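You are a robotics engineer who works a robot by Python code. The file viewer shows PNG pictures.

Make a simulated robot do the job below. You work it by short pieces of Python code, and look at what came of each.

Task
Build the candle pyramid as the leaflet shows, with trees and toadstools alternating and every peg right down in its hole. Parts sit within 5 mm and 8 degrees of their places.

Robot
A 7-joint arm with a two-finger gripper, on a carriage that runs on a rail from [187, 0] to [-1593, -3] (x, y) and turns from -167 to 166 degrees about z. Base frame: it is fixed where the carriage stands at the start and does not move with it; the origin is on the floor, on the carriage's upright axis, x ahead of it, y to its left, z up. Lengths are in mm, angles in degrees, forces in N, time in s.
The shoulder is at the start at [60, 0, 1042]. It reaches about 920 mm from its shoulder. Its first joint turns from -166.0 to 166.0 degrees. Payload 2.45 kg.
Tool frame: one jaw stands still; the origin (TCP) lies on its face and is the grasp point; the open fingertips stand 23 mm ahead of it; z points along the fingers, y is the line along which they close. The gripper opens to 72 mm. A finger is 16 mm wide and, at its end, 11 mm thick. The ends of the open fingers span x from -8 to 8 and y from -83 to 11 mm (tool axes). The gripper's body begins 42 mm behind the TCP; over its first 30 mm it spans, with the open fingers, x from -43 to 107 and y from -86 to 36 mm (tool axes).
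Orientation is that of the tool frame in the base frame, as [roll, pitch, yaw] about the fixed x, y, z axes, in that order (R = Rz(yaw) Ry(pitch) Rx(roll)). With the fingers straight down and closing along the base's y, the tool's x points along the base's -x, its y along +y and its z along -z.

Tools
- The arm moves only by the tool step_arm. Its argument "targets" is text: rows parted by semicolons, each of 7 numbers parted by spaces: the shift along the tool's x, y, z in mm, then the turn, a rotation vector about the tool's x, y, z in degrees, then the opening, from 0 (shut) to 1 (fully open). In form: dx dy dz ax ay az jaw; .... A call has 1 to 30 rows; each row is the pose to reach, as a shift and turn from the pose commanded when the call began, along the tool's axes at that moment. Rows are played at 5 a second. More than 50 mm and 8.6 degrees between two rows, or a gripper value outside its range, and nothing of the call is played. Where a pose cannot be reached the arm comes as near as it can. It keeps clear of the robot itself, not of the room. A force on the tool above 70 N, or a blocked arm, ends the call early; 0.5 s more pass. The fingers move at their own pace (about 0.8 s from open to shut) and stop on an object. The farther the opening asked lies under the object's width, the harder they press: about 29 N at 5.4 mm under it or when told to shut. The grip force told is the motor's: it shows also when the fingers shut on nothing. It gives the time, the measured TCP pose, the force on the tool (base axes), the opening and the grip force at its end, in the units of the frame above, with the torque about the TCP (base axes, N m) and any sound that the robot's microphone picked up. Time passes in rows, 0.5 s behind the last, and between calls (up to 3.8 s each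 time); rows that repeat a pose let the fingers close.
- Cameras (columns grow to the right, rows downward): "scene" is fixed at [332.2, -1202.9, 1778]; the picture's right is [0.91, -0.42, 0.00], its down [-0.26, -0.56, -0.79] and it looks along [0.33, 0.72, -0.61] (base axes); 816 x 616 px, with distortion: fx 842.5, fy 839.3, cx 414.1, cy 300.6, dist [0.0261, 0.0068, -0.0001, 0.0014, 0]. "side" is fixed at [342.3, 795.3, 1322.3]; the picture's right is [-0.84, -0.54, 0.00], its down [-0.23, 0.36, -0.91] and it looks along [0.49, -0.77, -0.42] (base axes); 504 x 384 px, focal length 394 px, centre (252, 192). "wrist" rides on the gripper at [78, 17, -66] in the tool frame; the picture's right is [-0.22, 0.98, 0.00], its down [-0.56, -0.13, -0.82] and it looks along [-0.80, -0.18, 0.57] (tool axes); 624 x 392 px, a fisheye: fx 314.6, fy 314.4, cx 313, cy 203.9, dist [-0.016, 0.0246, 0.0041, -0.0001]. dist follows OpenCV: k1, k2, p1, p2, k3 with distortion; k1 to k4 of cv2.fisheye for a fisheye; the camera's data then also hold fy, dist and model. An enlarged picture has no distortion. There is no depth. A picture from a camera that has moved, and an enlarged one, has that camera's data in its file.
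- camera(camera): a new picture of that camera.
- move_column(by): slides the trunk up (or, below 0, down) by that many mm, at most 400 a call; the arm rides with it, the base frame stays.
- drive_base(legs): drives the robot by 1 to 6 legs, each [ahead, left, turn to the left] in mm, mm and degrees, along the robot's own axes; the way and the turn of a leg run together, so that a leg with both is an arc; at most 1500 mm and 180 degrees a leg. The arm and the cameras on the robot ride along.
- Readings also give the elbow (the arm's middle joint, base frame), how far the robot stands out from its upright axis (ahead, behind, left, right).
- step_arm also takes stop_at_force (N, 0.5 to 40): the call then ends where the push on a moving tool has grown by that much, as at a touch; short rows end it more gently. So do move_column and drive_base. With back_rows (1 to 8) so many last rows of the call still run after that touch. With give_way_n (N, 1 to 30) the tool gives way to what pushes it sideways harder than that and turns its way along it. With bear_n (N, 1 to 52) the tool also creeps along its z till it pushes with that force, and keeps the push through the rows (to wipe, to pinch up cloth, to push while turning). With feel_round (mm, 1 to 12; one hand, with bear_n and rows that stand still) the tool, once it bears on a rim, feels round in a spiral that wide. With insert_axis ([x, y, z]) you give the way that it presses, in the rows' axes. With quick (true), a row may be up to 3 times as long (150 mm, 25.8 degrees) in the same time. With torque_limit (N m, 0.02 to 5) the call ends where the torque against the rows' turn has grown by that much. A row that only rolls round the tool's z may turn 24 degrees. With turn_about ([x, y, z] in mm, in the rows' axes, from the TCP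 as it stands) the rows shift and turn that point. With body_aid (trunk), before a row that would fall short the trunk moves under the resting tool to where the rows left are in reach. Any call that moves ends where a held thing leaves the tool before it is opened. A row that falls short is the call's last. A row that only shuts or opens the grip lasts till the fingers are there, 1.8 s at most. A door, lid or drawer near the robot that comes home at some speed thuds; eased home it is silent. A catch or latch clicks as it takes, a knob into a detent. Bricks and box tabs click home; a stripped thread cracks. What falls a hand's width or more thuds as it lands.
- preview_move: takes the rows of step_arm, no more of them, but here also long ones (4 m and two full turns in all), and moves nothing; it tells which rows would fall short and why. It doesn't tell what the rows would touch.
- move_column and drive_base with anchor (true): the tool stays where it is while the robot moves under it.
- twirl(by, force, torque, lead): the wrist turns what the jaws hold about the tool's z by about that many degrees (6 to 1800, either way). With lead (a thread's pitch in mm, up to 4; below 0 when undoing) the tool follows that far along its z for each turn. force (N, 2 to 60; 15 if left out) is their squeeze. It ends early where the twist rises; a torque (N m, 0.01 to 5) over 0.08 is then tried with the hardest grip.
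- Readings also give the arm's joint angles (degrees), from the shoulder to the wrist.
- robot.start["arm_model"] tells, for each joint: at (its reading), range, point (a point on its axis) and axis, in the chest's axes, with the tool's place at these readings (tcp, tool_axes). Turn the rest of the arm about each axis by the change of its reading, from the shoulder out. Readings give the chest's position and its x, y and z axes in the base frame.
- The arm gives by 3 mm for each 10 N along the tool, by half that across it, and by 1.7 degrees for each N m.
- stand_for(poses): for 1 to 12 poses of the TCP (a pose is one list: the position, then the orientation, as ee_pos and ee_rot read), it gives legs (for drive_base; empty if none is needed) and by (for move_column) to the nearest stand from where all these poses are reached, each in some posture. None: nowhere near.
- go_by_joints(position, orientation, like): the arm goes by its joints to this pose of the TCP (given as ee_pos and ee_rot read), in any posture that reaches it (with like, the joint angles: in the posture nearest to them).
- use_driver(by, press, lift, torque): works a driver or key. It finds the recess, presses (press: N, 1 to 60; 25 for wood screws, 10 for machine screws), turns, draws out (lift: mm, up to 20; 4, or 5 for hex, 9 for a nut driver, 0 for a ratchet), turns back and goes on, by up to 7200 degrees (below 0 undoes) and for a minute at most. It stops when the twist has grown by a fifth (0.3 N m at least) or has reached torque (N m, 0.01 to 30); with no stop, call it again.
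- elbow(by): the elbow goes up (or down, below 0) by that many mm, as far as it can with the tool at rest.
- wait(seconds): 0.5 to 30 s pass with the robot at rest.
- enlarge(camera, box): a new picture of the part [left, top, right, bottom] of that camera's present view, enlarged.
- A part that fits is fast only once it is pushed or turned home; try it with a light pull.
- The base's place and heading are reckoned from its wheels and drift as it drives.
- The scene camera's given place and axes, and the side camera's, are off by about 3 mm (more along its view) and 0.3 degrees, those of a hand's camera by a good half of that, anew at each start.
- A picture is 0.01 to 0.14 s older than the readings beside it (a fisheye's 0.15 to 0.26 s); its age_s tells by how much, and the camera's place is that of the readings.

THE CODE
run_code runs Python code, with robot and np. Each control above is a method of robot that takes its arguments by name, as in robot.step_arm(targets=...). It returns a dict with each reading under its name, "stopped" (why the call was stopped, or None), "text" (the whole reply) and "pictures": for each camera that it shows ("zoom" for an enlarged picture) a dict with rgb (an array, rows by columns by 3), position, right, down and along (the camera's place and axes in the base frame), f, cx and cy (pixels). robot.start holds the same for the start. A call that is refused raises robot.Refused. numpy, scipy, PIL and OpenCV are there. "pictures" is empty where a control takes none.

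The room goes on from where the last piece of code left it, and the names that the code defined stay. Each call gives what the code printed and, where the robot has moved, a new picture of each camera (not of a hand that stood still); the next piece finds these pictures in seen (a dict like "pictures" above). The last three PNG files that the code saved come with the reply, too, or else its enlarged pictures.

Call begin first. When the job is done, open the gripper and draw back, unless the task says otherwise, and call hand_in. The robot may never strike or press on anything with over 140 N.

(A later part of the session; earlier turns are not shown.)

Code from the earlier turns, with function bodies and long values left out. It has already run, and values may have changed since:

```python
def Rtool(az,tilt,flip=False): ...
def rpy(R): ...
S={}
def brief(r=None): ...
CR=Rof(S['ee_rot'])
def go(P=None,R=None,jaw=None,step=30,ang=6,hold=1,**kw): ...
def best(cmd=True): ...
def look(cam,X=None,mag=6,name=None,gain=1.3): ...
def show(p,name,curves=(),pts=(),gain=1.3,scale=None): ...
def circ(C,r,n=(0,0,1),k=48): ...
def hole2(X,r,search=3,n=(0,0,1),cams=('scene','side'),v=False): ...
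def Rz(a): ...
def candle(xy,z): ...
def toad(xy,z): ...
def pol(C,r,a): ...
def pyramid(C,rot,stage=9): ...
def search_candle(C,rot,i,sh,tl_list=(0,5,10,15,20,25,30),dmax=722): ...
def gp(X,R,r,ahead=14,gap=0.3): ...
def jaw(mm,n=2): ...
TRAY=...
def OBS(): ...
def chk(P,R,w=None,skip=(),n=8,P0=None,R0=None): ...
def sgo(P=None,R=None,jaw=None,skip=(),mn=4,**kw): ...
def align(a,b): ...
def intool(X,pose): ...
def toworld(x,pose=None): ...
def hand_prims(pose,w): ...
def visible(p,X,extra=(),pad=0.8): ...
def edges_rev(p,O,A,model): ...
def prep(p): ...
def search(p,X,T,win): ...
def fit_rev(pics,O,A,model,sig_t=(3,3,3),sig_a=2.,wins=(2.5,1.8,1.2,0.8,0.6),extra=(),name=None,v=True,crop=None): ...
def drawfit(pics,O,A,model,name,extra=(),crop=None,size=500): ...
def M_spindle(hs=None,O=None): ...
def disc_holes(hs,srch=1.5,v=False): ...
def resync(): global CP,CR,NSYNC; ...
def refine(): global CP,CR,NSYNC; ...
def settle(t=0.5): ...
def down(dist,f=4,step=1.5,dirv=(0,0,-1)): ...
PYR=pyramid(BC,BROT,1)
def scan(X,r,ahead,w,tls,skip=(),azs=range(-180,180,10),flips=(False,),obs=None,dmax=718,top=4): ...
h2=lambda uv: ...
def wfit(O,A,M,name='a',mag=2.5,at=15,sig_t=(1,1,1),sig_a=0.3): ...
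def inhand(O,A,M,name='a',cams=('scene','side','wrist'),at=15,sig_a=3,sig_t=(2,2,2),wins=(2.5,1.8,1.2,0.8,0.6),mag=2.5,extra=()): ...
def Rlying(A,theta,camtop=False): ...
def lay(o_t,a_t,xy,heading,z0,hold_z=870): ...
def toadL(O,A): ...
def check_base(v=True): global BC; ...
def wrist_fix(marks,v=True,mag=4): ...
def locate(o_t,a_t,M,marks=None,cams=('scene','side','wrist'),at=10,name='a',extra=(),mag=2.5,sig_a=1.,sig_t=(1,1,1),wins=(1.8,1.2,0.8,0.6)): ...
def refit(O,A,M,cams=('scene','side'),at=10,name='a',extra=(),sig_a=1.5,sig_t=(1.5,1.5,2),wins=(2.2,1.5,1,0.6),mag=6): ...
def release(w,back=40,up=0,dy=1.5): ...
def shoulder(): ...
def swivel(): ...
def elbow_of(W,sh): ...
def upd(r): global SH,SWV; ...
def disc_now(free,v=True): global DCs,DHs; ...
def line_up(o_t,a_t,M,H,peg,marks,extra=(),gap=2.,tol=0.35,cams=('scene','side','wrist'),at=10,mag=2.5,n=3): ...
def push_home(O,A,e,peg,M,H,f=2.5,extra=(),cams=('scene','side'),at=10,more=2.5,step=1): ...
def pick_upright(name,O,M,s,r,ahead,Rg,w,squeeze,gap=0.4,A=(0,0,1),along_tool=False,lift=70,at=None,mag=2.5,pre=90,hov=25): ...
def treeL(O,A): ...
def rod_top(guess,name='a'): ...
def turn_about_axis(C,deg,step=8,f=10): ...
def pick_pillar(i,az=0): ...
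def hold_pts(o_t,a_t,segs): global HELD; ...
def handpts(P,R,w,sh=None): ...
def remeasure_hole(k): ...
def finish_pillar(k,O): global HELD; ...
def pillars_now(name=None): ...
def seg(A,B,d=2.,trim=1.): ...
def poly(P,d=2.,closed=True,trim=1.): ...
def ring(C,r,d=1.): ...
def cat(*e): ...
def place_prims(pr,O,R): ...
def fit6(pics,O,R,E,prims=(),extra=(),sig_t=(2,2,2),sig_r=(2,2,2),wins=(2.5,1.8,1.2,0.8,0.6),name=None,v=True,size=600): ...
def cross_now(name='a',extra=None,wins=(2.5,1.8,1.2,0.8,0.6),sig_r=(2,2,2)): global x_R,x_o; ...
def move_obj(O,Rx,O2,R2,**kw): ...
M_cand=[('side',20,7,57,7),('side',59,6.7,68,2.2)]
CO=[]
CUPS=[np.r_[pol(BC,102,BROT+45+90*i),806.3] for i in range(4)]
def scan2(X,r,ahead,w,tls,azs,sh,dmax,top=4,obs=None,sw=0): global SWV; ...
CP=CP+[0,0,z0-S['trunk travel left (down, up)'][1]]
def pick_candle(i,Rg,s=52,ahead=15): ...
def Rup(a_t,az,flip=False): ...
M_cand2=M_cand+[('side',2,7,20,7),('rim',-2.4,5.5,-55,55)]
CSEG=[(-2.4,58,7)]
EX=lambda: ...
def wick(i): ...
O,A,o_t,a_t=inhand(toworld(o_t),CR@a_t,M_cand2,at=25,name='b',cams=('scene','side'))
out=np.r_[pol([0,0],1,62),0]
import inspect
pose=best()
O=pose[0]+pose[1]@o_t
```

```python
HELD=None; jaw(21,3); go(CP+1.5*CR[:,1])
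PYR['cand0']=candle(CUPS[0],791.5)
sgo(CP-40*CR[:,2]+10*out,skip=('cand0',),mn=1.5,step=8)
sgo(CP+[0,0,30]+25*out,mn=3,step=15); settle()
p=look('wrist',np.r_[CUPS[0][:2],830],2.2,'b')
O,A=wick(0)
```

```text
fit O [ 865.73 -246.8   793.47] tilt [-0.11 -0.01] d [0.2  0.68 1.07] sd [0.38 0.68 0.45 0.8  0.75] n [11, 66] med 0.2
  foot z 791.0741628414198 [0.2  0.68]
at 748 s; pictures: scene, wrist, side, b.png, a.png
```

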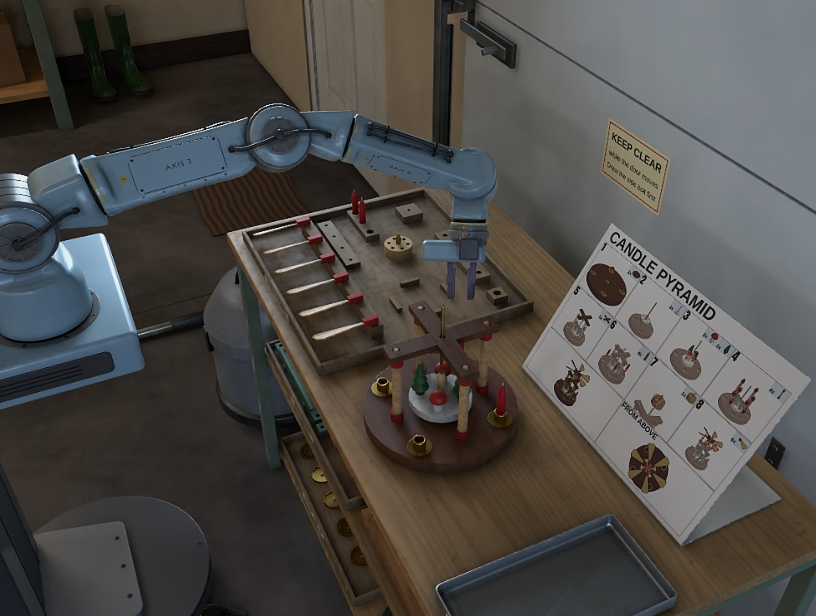

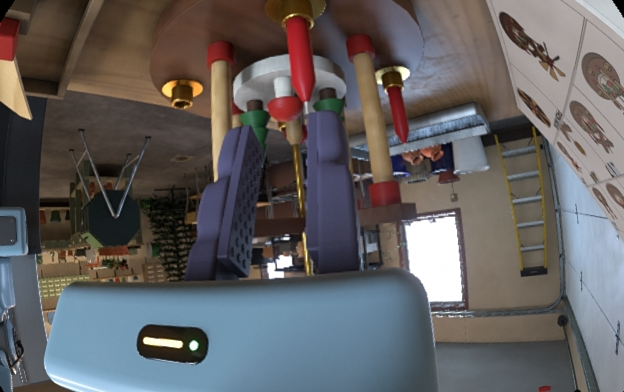

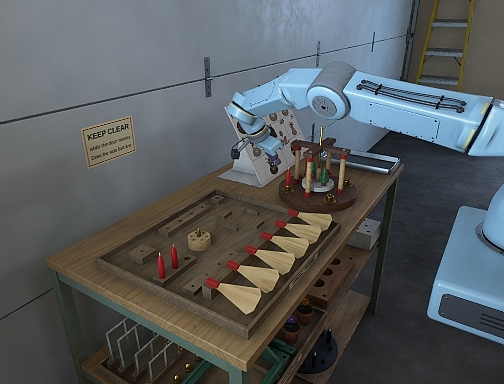

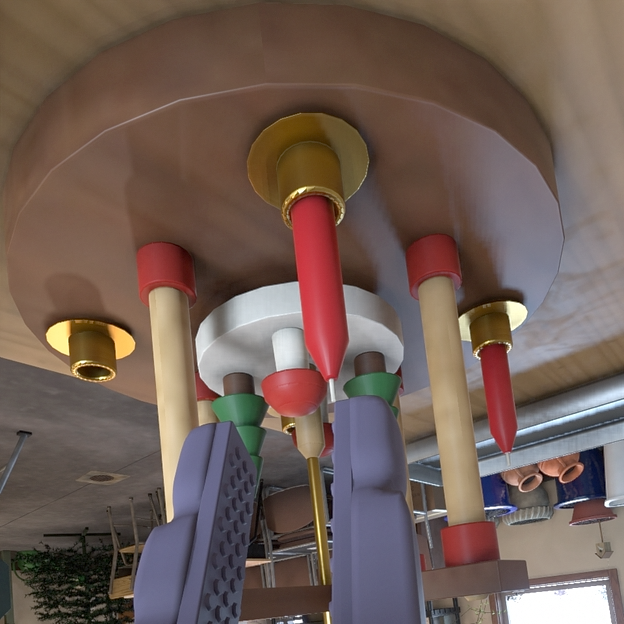

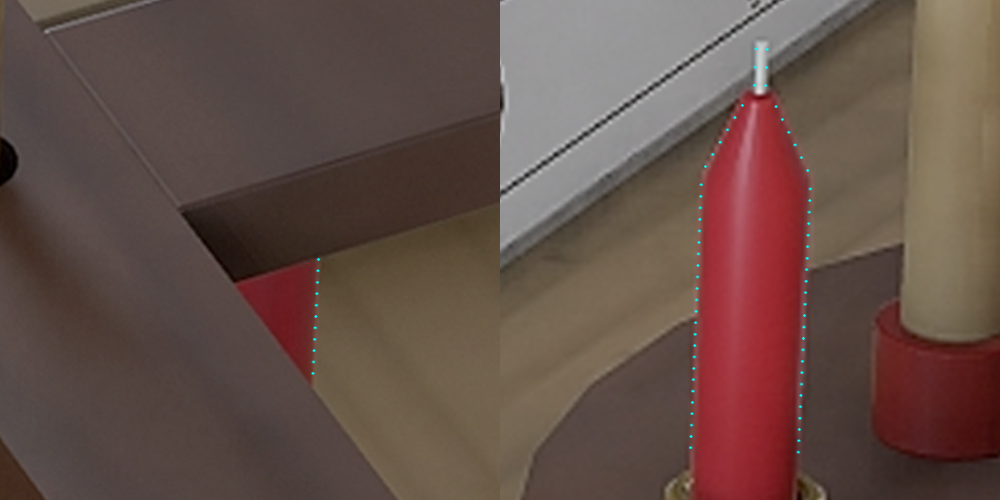

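```python
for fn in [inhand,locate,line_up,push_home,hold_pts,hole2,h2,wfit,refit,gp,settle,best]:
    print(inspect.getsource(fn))
print(CO[0],CO[1],CUPS,CSEG,peg, list(TRAY.keys()))
print(S['joint angles'])
scan(CO[1][0]+48*CO[1][1],7,13,24,[30],skip=('C2',),top=10)
```

```text
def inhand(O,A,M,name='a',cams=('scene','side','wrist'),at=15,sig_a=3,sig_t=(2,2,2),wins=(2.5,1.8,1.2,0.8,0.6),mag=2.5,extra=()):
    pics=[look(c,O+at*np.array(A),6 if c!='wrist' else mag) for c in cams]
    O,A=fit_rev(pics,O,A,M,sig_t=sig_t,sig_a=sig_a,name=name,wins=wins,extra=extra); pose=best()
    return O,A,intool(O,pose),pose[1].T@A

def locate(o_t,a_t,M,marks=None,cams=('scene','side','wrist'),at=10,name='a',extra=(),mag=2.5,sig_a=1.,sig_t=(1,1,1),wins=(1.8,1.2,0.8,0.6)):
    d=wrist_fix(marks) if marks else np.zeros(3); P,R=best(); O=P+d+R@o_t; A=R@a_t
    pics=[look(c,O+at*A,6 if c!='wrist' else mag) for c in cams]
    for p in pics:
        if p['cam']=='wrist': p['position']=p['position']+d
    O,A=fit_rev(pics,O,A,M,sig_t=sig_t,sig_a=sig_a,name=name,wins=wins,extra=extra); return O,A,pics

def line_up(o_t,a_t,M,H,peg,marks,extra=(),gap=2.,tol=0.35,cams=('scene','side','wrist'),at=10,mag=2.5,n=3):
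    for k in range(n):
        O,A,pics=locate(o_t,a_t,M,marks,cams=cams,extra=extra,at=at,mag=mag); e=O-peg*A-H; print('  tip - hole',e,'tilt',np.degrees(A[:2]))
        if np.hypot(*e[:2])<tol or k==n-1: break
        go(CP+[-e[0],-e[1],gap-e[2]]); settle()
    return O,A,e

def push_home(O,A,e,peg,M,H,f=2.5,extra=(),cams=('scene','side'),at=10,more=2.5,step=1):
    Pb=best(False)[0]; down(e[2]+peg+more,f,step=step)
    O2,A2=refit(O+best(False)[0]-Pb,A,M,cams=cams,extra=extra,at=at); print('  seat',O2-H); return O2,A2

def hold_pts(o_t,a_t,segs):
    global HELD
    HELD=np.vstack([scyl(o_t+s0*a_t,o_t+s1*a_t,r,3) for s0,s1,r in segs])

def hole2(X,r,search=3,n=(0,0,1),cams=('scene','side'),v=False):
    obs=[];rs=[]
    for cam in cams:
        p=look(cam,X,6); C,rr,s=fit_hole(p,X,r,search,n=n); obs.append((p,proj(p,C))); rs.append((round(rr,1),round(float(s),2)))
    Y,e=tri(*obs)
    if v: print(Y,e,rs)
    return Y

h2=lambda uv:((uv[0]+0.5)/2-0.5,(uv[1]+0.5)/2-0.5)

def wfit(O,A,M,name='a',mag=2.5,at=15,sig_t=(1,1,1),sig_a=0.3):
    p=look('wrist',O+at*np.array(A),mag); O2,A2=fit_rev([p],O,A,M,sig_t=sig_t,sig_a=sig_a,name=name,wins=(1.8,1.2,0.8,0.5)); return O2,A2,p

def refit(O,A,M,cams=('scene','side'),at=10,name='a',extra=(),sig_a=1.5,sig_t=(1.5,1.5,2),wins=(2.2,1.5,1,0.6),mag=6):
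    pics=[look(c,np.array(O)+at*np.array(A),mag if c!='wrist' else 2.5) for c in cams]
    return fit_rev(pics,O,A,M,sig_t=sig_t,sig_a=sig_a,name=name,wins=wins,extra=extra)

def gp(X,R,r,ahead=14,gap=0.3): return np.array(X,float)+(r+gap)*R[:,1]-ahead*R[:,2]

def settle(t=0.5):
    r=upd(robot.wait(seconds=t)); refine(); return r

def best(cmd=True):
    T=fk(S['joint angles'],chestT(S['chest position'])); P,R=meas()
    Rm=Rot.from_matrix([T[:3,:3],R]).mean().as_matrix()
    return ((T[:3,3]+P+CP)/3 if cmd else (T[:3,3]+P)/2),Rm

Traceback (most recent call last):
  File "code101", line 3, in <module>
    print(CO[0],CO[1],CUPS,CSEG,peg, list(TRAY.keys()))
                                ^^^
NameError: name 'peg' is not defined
at 748 s; pictures: none, as the robot has not moved
```

```python
print(CO[0],CO[1],CUPS,CSEG, list(TRAY.keys()))
print(S['joint angles'],CP)
_=scan(CO[1][0]+48*CO[1][1],7,13,24,[30],skip=('C2',),top=36)
_=scan(np.r_[CUPS[2][:2],793.5+48],7,13,24,[30],top=10)
_=scan(np.r_[CUPS[1][:2],793.5+48],7,13,24,[30],top=10)
print(M_cand,M_cand2)
```

```text
(array([891.58, 301.41, 770.59]), array([0., 0., 1.])) (array([891.59, 259.38, 770.48]), array([0., 0., 1.])) [array([ 865.53, -247.48,  806.3 ]), array([ 721.28, -246.94,  806.3 ]), array([ 720.74, -391.19,  806.3 ]), array([ 864.99, -391.73,  806.3 ])] [(-2.4, 58, 7)] ['trayfloor', 'rim', 'racks', 'hub0', 'C1', 'C2', 'B0', 'B1', 'B2', 'B3', 'B4', 'B5', 'sup']
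[-0.4, 77.2, -33.0, 41.2, -22.4, 88.1, 80.3] [ 902.31 -196.5   917.25]
 tl 30 [(22.1, 90, False, 670, ('fix', 'racks')), (21.8, 80, False, 655, ('fix', 'C1')), (19.9, 70, False, 641, ('fix', 'C1')), (16.9, 60, False, 630, ('fix', 'C1')), (14.2, 50, False, 620, ('fix', 'C1')), (13.9, 0, False, 622, ('cam', 'B0')), (13.4, -10, False, 632, ('fix', 'C1')), (13.4, 10, False, 615, ('fix', 'C1')), (12.8, 20, False, 612, ('fix', 'C1')), (12.8, 100, False, 687, ('cam', 'hub0')), (12.6, 40, False, 614, ('fix', 'C1')), (12.4, 30, False, 611, ('fix', 'C1')), (11.5, -20, False, 644, ('fix', 'C1')), (8.8, -30, False, 659, ('fix', 'C1')), (7.5, -40, False, 674, ('fix', 'C1')), (5.6, -60, False, 707, ('fix', 'C1')), (4.7, -50, False, 691, ('fix', 'C1')), (4.6, 110, False, 703, ('cam', 'hub0'))]
 tl 30 [(22.1, 0, False, 548, ('fix', 'cups')), (22.1, 10, False, 560, ('fix', 'cups')), (22.1, 20, False, 574, ('fix', 'cups')), (22.1, 30, False, 590, ('fix', 'cups')), (22.1, 40, False, 606, ('fix', 'cups')), (22.1, 50, False, 623, ('fix', 'cups')), (22.1, 60, False, 639, ('fix', 'cups')), (18.1, 70, False, 655, ('body', 'pil_hD')), (14.7, -10, False, 538, ('ring', 'cross')), (7.4, 80, False, 670, ('body', 'pil_hD'))]
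 tl 30 [(22.1, -90, False, 515, ('fix', 'cups')), (22.1, -80, False, 499, ('fix', 'cups')), (22.1, -70, False, 485, ('fix', 'cups')), (22.1, -60, False, 472, ('fix', 'cups')), (22.1, -50, False, 462, ('fix', 'cups')), (22.1, -40, False, 454, ('fix', 'cups')), (22.1, -30, False, 450, ('fix', 'cups')), (18.0, -20, False, 450, ('body', 'cross')), (13.9, -100, False, 532, ('ring', 'cross')), (7.4, -10, False, 452, ('body', 'pil_hC'))]
[('side', 20, 7, 57, 7), ('side', 59, 6.7, 68, 2.2)] [('side', 20, 7, 57, 7), ('side', 59, 6.7, 68, 2.2), ('side', 2, 7, 20, 7), ('rim', -2.4, 5.5, -55, 55)]
at 748 s; pictures: none, as the robot has not moved
```

```python
sgo([900,-120,960],Rtool(-100,25),step=30)
sgo([870,40,960],Rtool(-15,25),ang=7)
print(S['joint angles'])
o_t,a_t=pick_candle(1,Rtool(70,30),s=48,ahead=13)
hold_pts(o_t,a_t,CSEG)
O=toworld(o_t,best()) if False else best()[0]+best()[1]@o_t
O,A,o_t,a_t=inhand(O,best()[1]@a_t,M_cand2,at=25); print(o_t,a_t); hold_pts(o_t,a_t,CSEG)
```

```text
[-8.4, 47.1, -3.4, 94.5, -28.5, 18.8, 38.6]
fit O [892.41 259.51 770.57] tilt [0.11 0.03] d [0.82 0.13 0.09] sd [0.5  0.7  0.46 0.29 0.24] n [45] med 0.07
  in tool [ 0.65 -9.19 13.27] [7.5, 79.6, 48.4, 71.0, -50.9, 33.2, -42.9]
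t 763.6 pos [883.2 255.6 830.2] rot [ 179.9   30.3 -110.1] F [ 0.5 -0.3  0.2] M [-0.02  0.01  0.  ] w 12.4 g 18.1 stop None
went 21.09 F [-0.4, 1.3, -0.3] stop None
fit O [891.32 258.85 858.47] tilt [-0.2  -0.34] d [ 0.14 -0.26  1.04] sd [0.12 0.14 0.14 0.28 0.28] n [30, 61, 55] med 0.16
[24.35 -6.8  53.61] [-0.5   0.   -0.87]
at 768 s; pictures: scene, wrist, side, a.png
```

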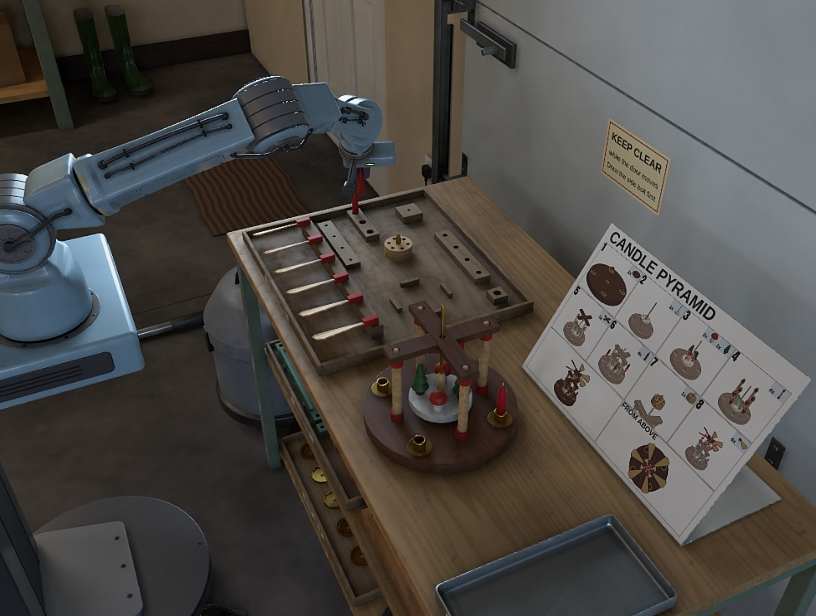

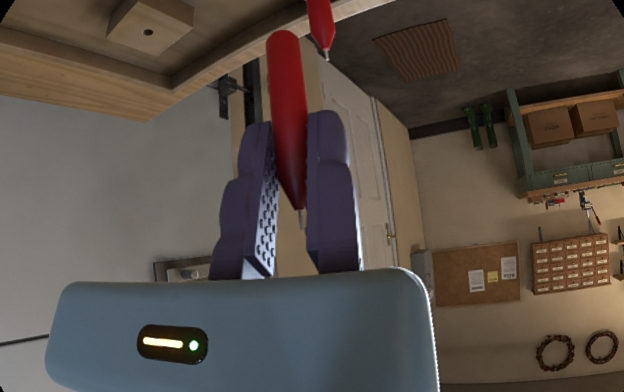

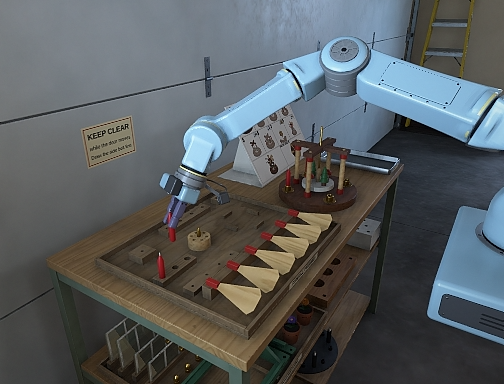

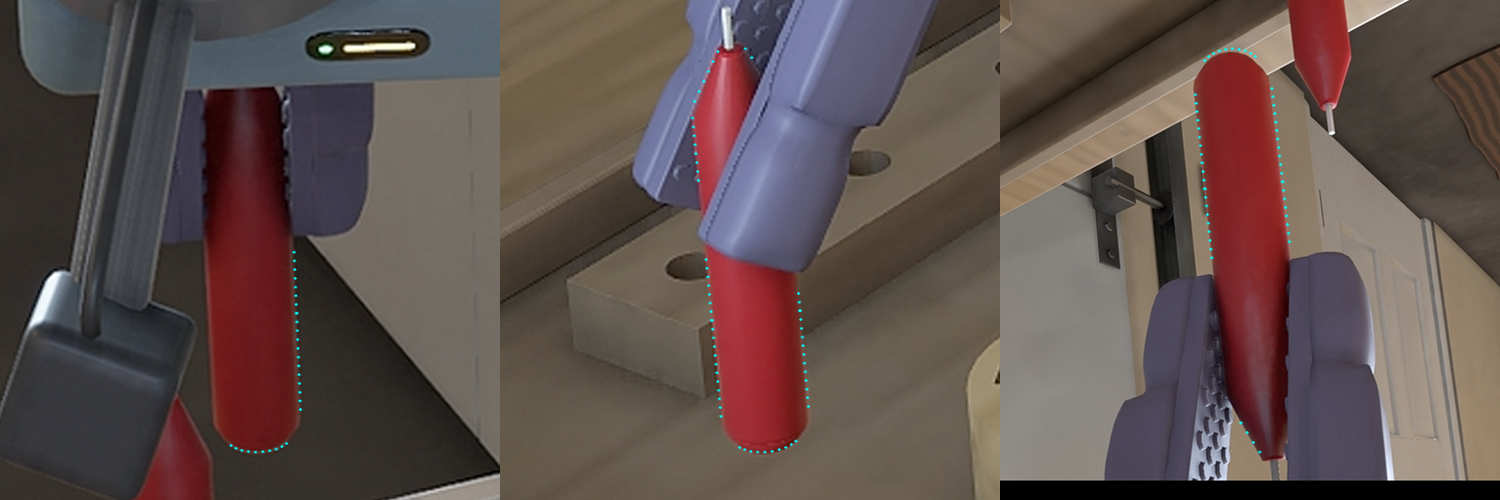

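```python
R=Rup(a_t,35); H=CUPS[2]
def Pfor(X,R): return np.array(X,float)-R@o_t
sgo([800,120,970],Rup(a_t,55),ang=6)
sgo([640,-200,960],Rup(a_t,40))
sgo(Pfor(H+[-30,-25,60],R),R); settle()
print(S['joint angles'],S['elbow'] if 'elbow' in S else '')
for i in (1,2):
    try: print(i,hole2(CUPS[i],7.6,search=2,v=True)-CUPS[i])
    except Exception as e: print(e)
pw=look('wrist',H,2.5); show(pw,'a',[circ(H,7.6),circ(H,9.3)])
ps=look('scene',H,6); show(ps,'b',[circ(H,7.6),circ(H,9.3)])
```

```text
[83.3, 71.0, 58.9, 85.4, -49.5, 51.7, -76.2] [322.9, -384.5, 1217.0]
[ 720.27 -245.82  807.01] [0.86 0.86] [(np.float64(7.6), 0.0), (np.float64(7.0), 0.53)]
1 [-1.02  1.12  0.71]
[ 720.91 -391.42  806.84] [0.03 0.03] [(np.float64(7.3), 1.06), (np.float64(7.0), 0.57)]
2 [ 0.17 -0.23  0.54]
at 776 s; pictures: scene, wrist, side, a.png, b.png
```

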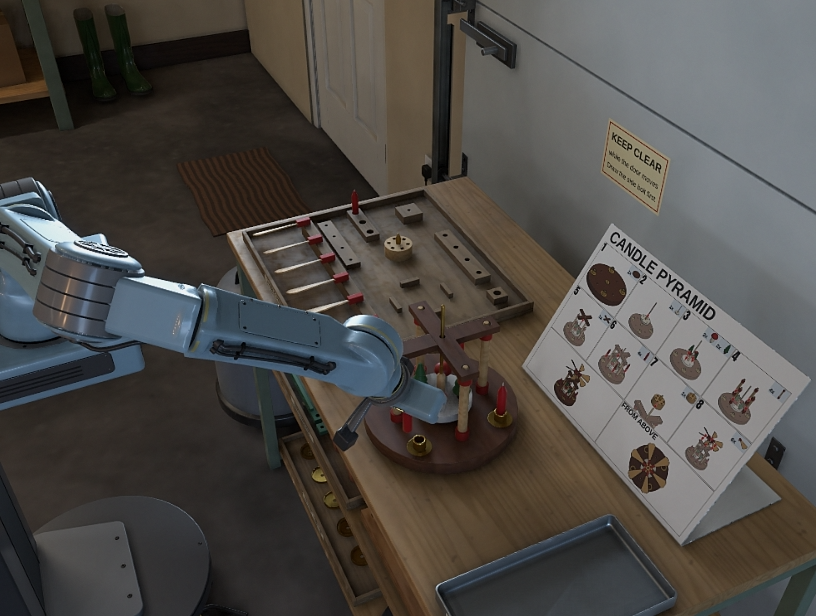

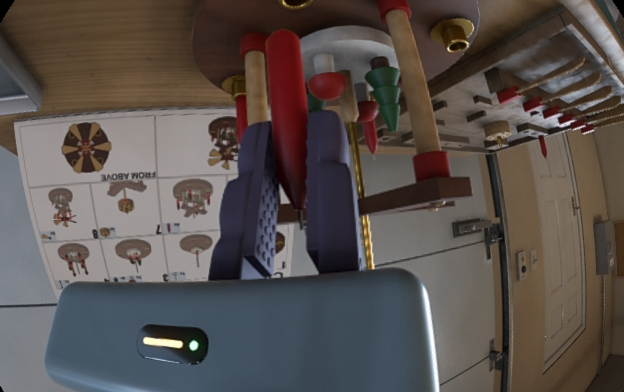

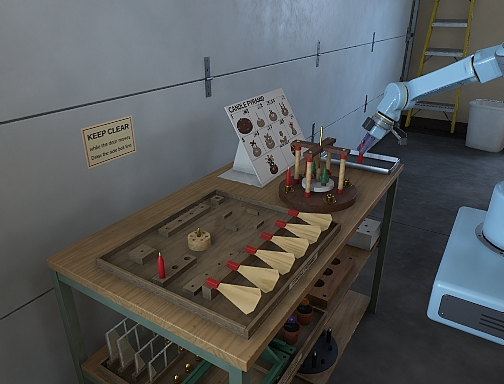

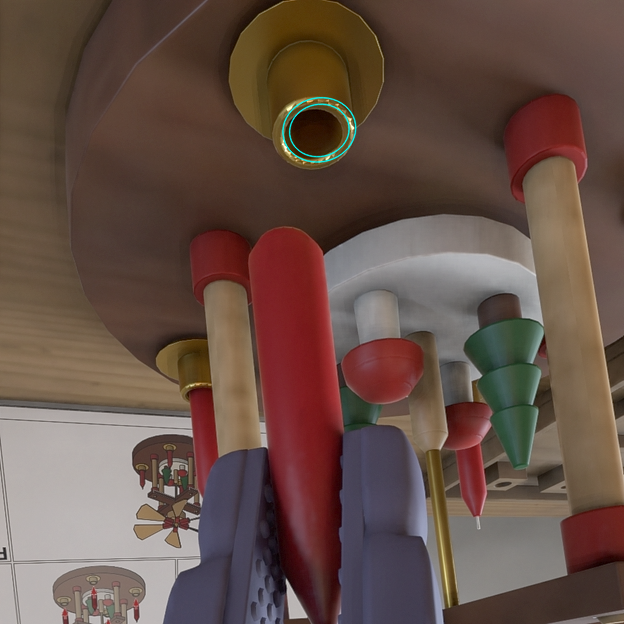

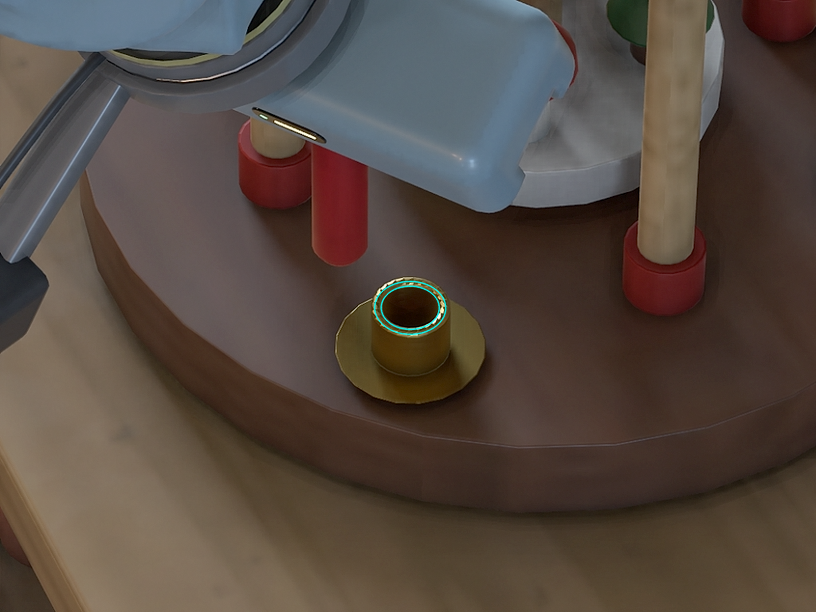

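```python
sgo(Pfor(H+[0,0,35],R),R,step=15,mn=3); sgo(Pfor(H+[0,0,7],R),R,step=8,mn=2); settle()
O=best()[0]+best()[1]@o_t
O,A=refit(O,best()[1]@a_t,M_cand2,at=15,sig_a=0.7,extra=[o for k,v_ in PYR.items() if k.startswith(('fig','pil','cross','spin')) for o in v_]); e=O-2.4*A-H; print(e)
```

```text
fit O [ 720.41 -389.63  813.91] tilt [ 0.01 -0.07] d [0.39 0.59 0.3 ] sd [0.11 0.18 0.16 0.46 0.32] n [45, 61] med 0.1
[-0.33  1.56  5.21]
at 780 s; pictures: scene, wrist, side, a.png
```

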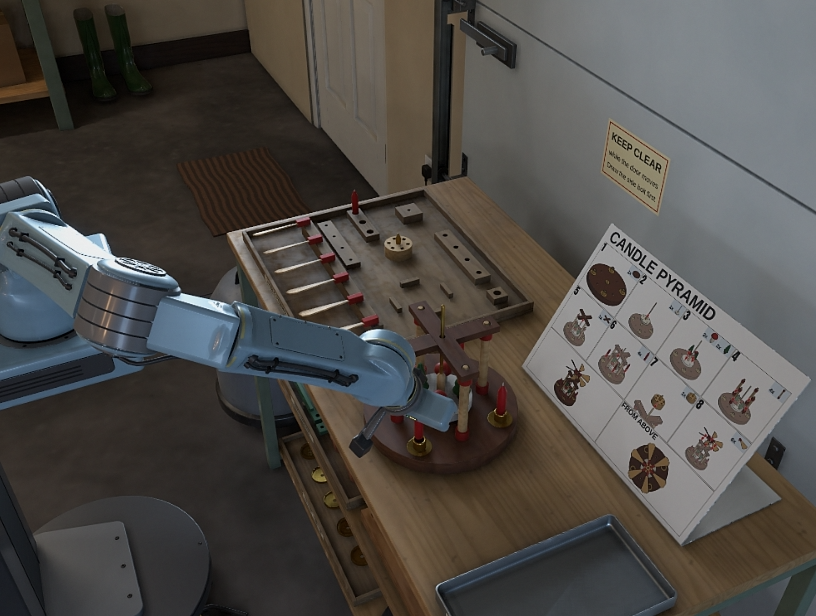

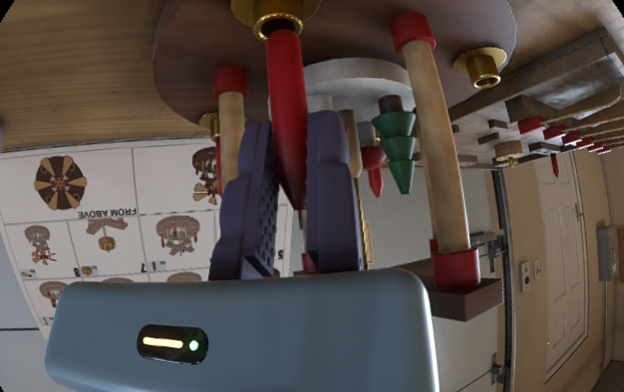

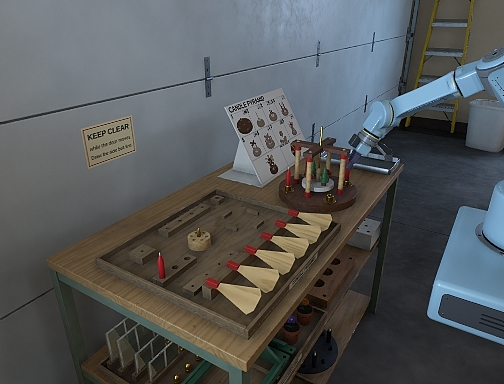

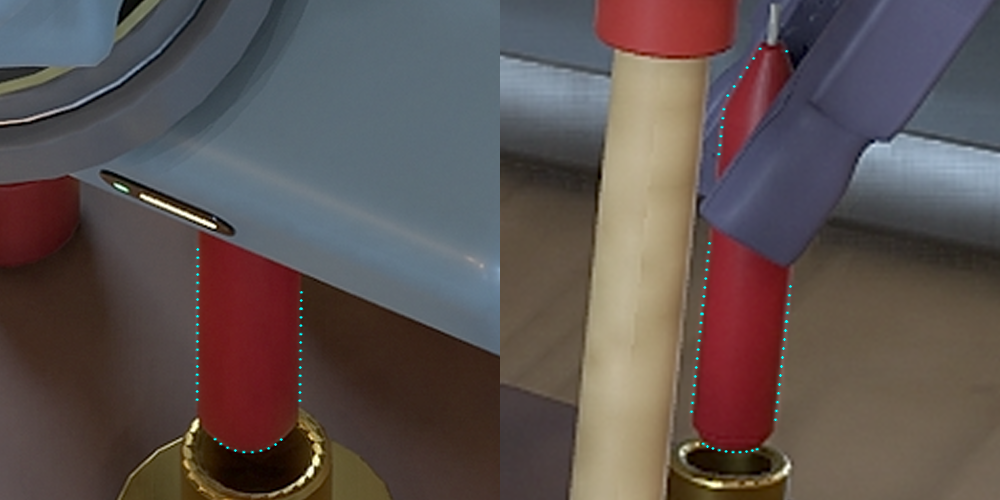

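```python
EXP=[o for k,v_ in PYR.items() if k.startswith(('fig','pil','cross','spin')) for o in v_]
def seat_candle(H,e):
    for k in range(3):
        go(CP+[-e[0],-e[1],2.5-e[2]]); settle()
        O,A=refit(H+[0,0,4.9],[0,0,1],M_cand2,at=15,sig_a=0.5,extra=EXP); e=O-2.4*A-H; print(e)
        if np.hypot(*e[:2])<0.55: break
    else: raise Exception('not aligned')
    Pb=best(False)[0]
    down(e[2]+19,4,step=1); down(3,6,step=0.8)
    print('foot z',H[2]+e[2]+best(False)[0][2]-Pb[2])
seat_candle(H+[0.1,-0.1,0],e-[0.1,-0.1,0])
```

```text
fit O [ 720.46 -391.78  812.06] tilt [ 0.04 -0.09] d [-0.38 -0.49  0.86] sd [0.1  0.17 0.16 0.38 0.28] n [45, 59] med 0.12
[-0.38 -0.49  3.36]
fit O [ 720.86 -390.89  811.07] tilt [ 0.03 -0.09] d [ 0.02  0.39 -0.13] sd [0.1  0.17 0.16 0.38 0.28] n [44, 61] med 0.12
[0.02 0.4  2.37]
  >> stopped in row 20: the force on the tool changed by as much as was asked; the commanded pose now lies on the row's line, as far along as the tool got
went 15.74 F [-0.1, 0.3, 0.7] stop stopped in row 20: the force on the tool changed by as much as was asked; the commanded pose now lies on the row's line, as far along as the tool got
  >> stopped in row 4: the force on the tool changed by as much as was asked; the commanded pose now lies on the row's line, as far along as the tool got
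went -0.04 F [-0.2, -0.8, 0.2] stop stopped in row 4: the force on the tool changed by as much as was asked; the commanded pose now lies on the row's line, as far along as the tool got
foot z 792.4561010430884
at 788 s; pictures: scene, wrist, side, a.png
```

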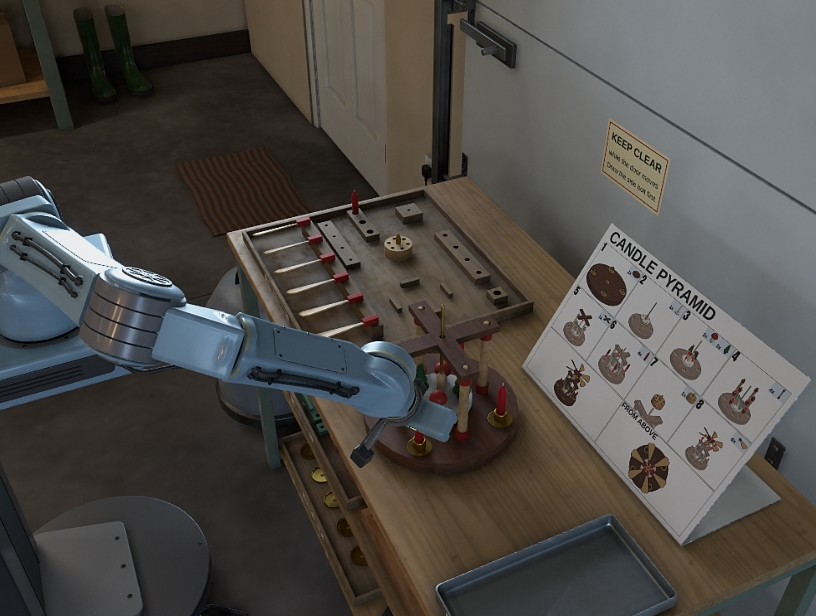

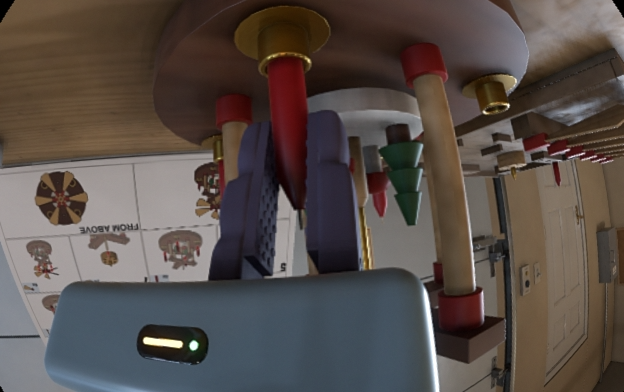

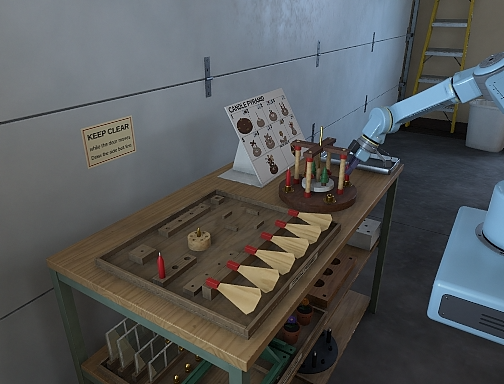

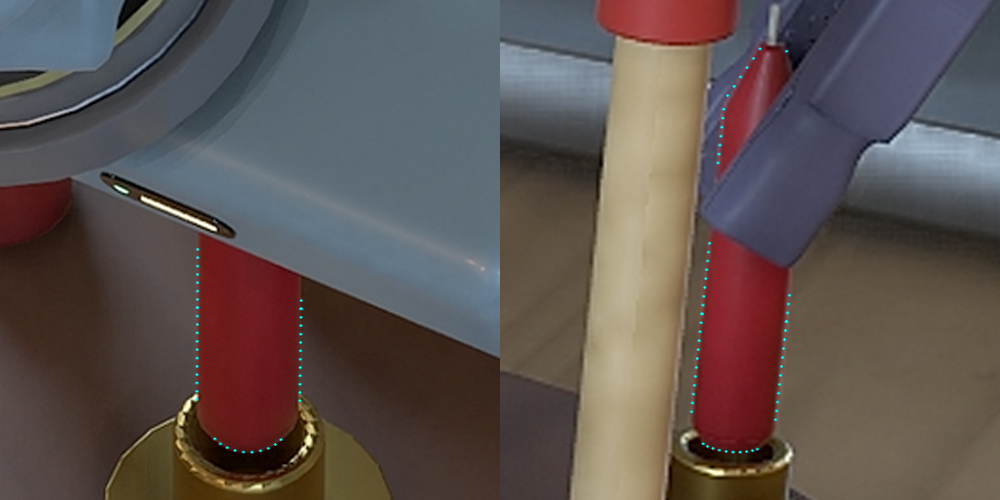

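```python
def leave_candle(i):
    global HELD
    HELD=None; jaw(21,3); go(CP+1.5*CR[:,1]); o=-CR[:,2]*[1,1,0]; o/=np.linalg.norm(o)
    PYR['cand%d'%i]=candle(CUPS[i],791.5)
    sgo(CP-40*CR[:,2]+10*o,skip=('cand%d'%i,),mn=1.5,step=8)
    sgo(CP+[0,0,50]+50*o,mn=3,step=15); settle()
leave_candle(2)
sgo([640,-200,960],Rtool(40,30)); settle()
O,A=wick(2)
```

```text
fit O [ 720.58 -391.05  793.55] tilt [-0.07 -0.11] d [-0.16  0.14  1.15] sd [0.18 0.4  0.29 0.48 0.22] n [66, 62] med 0.12
  foot z 791.1484590517782 [-0.16  0.14]
at 797 s; pictures: scene, wrist, side, a.png
```

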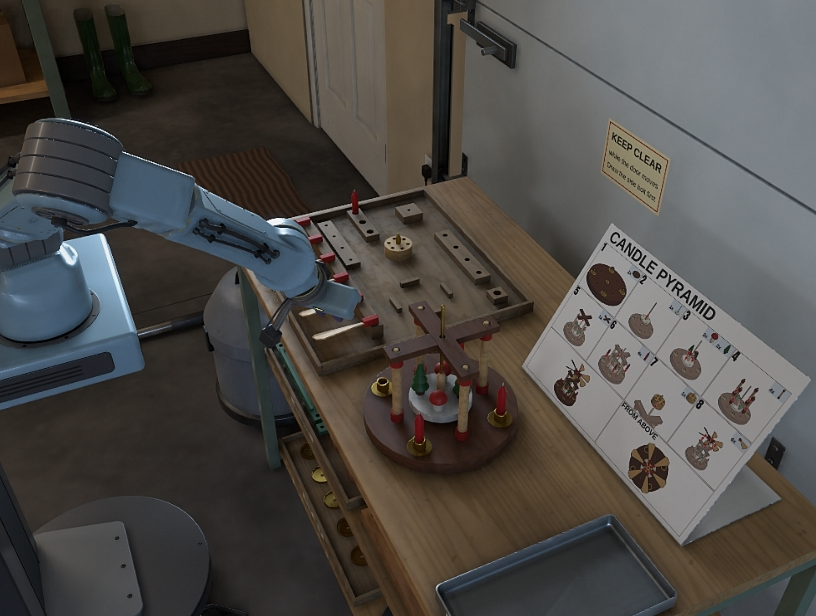

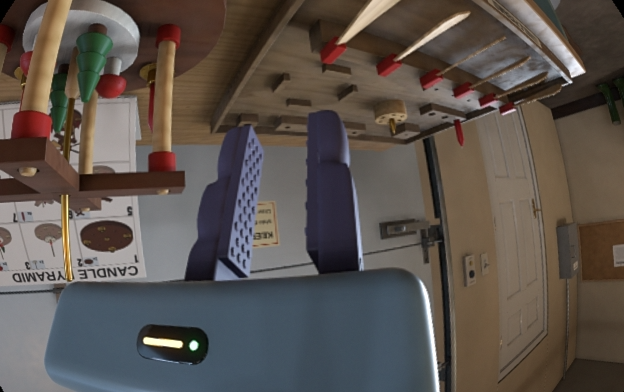

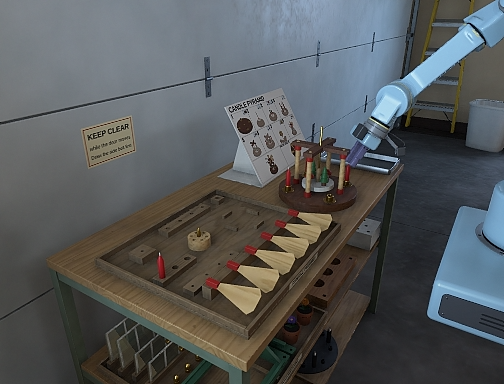

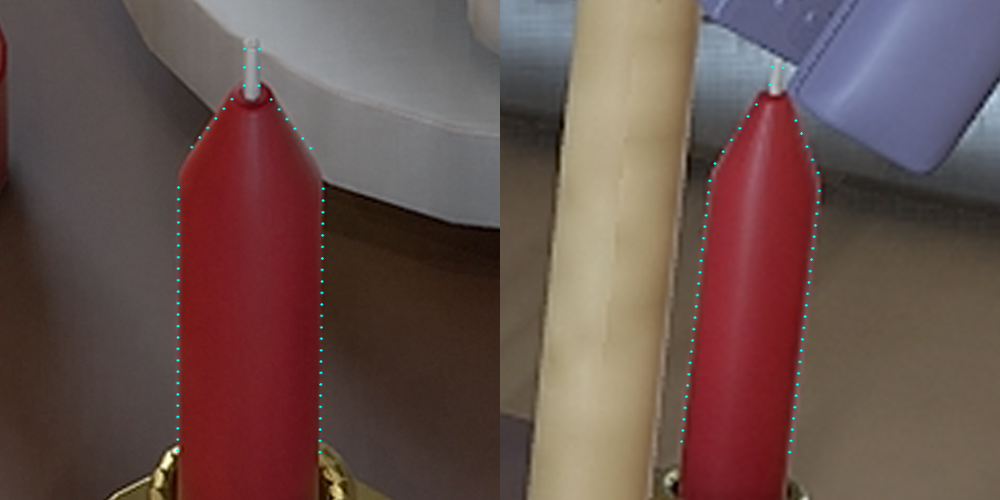

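```python
_=scan(CO[0][0]+48*CO[0][1],7,13,24,[30],skip=('C1',),top=12)
sgo([800,120,970],Rtool(45,30))
o_t,a_t=pick_candle(0,Rtool(45,30),s=48,ahead=13)
hold_pts(o_t,a_t,CSEG)
O=best()[0]+best()[1]@o_t
O,A,o_t,a_t=inhand(O,best()[1]@a_t,M_cand2,at=25); print(o_t,a_t); hold_pts(o_t,a_t,CSEG)
```

```text
tl 30 [(22.2, -50, False, 712, ('fix', 'racks')), (22.2, -40, False, 696, ('fix', 'racks')), (22.2, 70, False, 654, ('fix', 'racks')), (22.2, 80, False, 667, ('fix', 'racks')), (22.2, 90, False, 682, ('fix', 'racks')), (22.2, 100, False, 698, ('fix', 'racks')), (22.2, 110, False, 715, ('fix', 'racks')), (21.6, -30, False, 680, ('fix', 'rim')), (21.2, 40, False, 630, ('cam', 'B1')), (21.0, -20, False, 665, ('fix', 'rim')), (20.9, 0, False, 642, ('fix', 'rim')), (20.8, -10, False, 652, ('fix', 'rim'))]
fit O [891.27 302.04 770.75] tilt [-0.01  0.05] d [-0.31  0.64  0.15] sd [0.74 0.47 0.58 0.27 0.27] n [39] med 0.03
  in tool [ 0.27 -7.98 13.08] [-10.1, 70.9, 23.4, 73.4, -35.5, 14.6, -6.0]
t 809.3 pos [881.  303.2 830.3] rot [ 179.7   29.8 -135.1] F [0.1 0.2 0. ] M [ 0.04  0.01 -0.01] w 12.1 g 17.6 stop None
went 21.17 F [0.3, -0.5, -0.2] stop None
fit O [890.92 301.83 858.09] tilt [-0.03 -0.42] d [-1.25  1.24  0.31] sd [0.1  0.11 0.13 0.28 0.2 ] n [65, 55, 54] med 0.06
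[24.31 -6.8  54.47] [-0.49 -0.   -0.87]
at 814 s; pictures: scene, wrist, side, a.png
```

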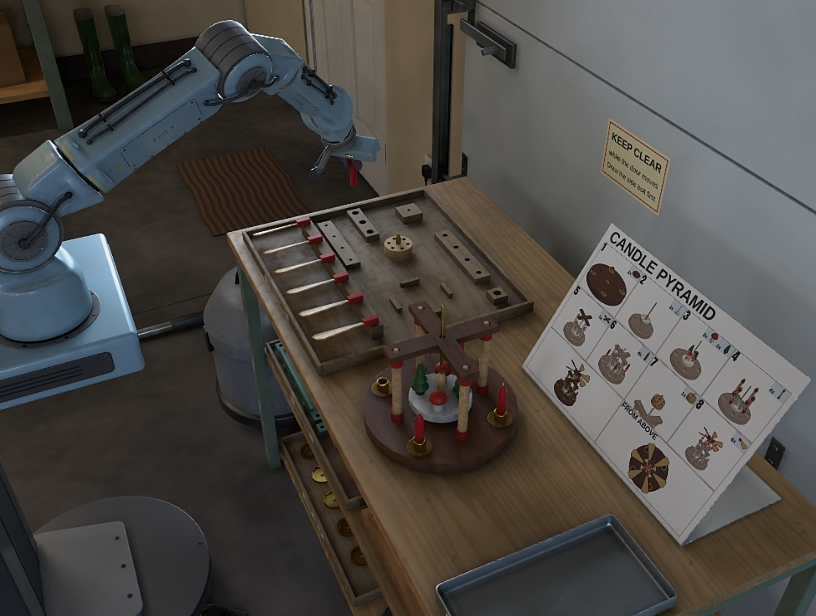

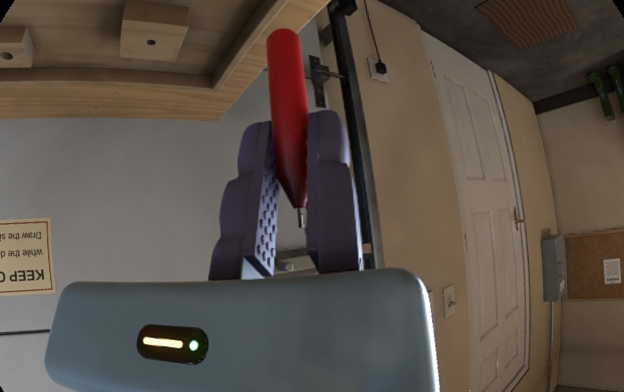

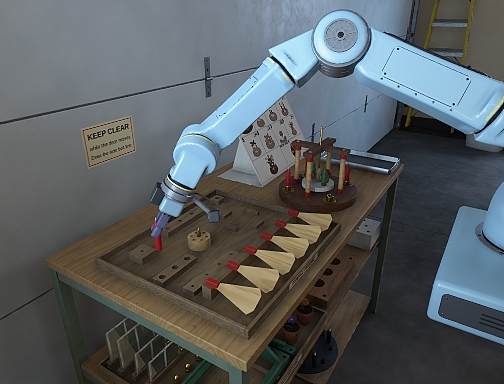

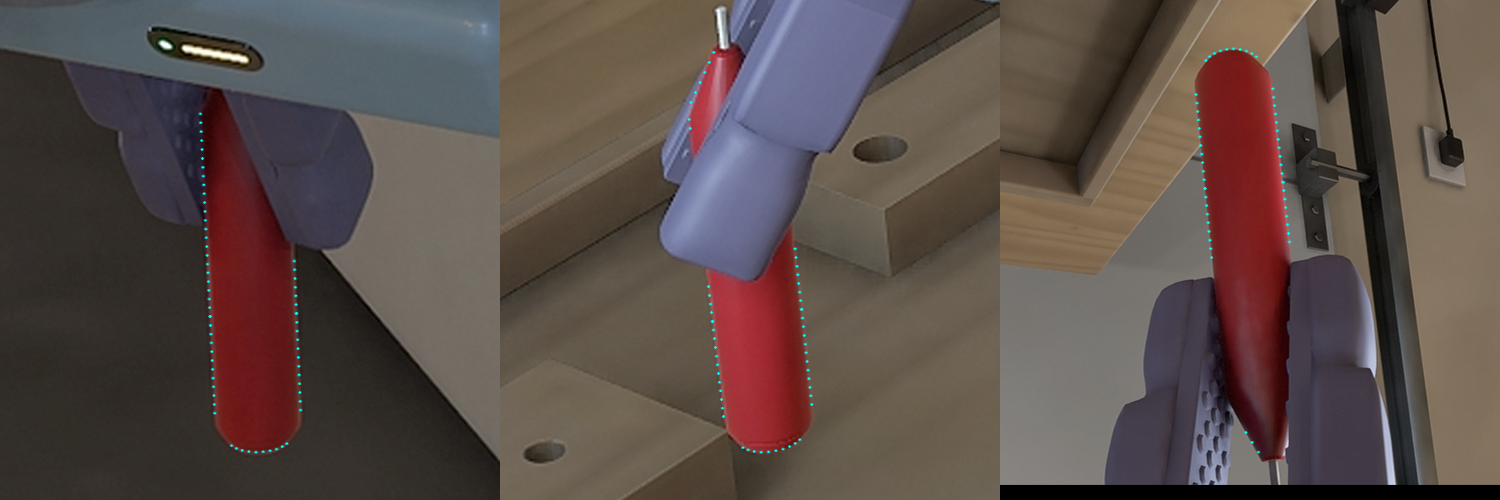

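```python
R=Rup(a_t,-45); H=CUPS[1]
sgo([800,120,970],Rup(a_t,15),ang=6)
sgo([700,-120,960],Rup(a_t,-40))
sgo(Pfor(H+[-25,25,60],R),R); settle()
print(S['joint angles'])
print(hole2(CUPS[1],7.3,search=1.5,v=True)-CUPS[1])
ps=look('scene',H,6); show(ps,'b',[circ(H,7.6),circ(H,9.3)])
ps=look('side',H,6); show(ps,'c',[circ(H,7.6),circ(H,9.3)])
sgo(Pfor(H+[0,0,35],R),R,step=15,mn=3); sgo(Pfor(H+[0,0,7],R),R,step=8,mn=2); settle()
O=best()[0]+best()[1]@o_t
O,A=refit(O,best()[1]@a_t,M_cand2,at=15,sig_a=0.7,extra=EXP); e=O-2.4*A-H; print(e)
```

```text
[3.6, 43.5, -22.2, 124.1, -3.0, -14.1, 38.9]
[ 721.64 -246.95  806.65] [0.23 0.23] [(np.float64(7.3), 1.04), (np.float64(6.7), 0.56)]
[ 0.36 -0.01  0.35]
fit O [ 721.16 -246.68  812.99] tilt [-0.42 -0.35] d [0.44 0.72 0.09] sd [0.12 0.18 0.16 0.47 0.35] n [39, 39] med 0.08
[-0.11  0.27  4.29]
at 824 s; pictures: scene, wrist, side, b.png, c.png, a.png
```

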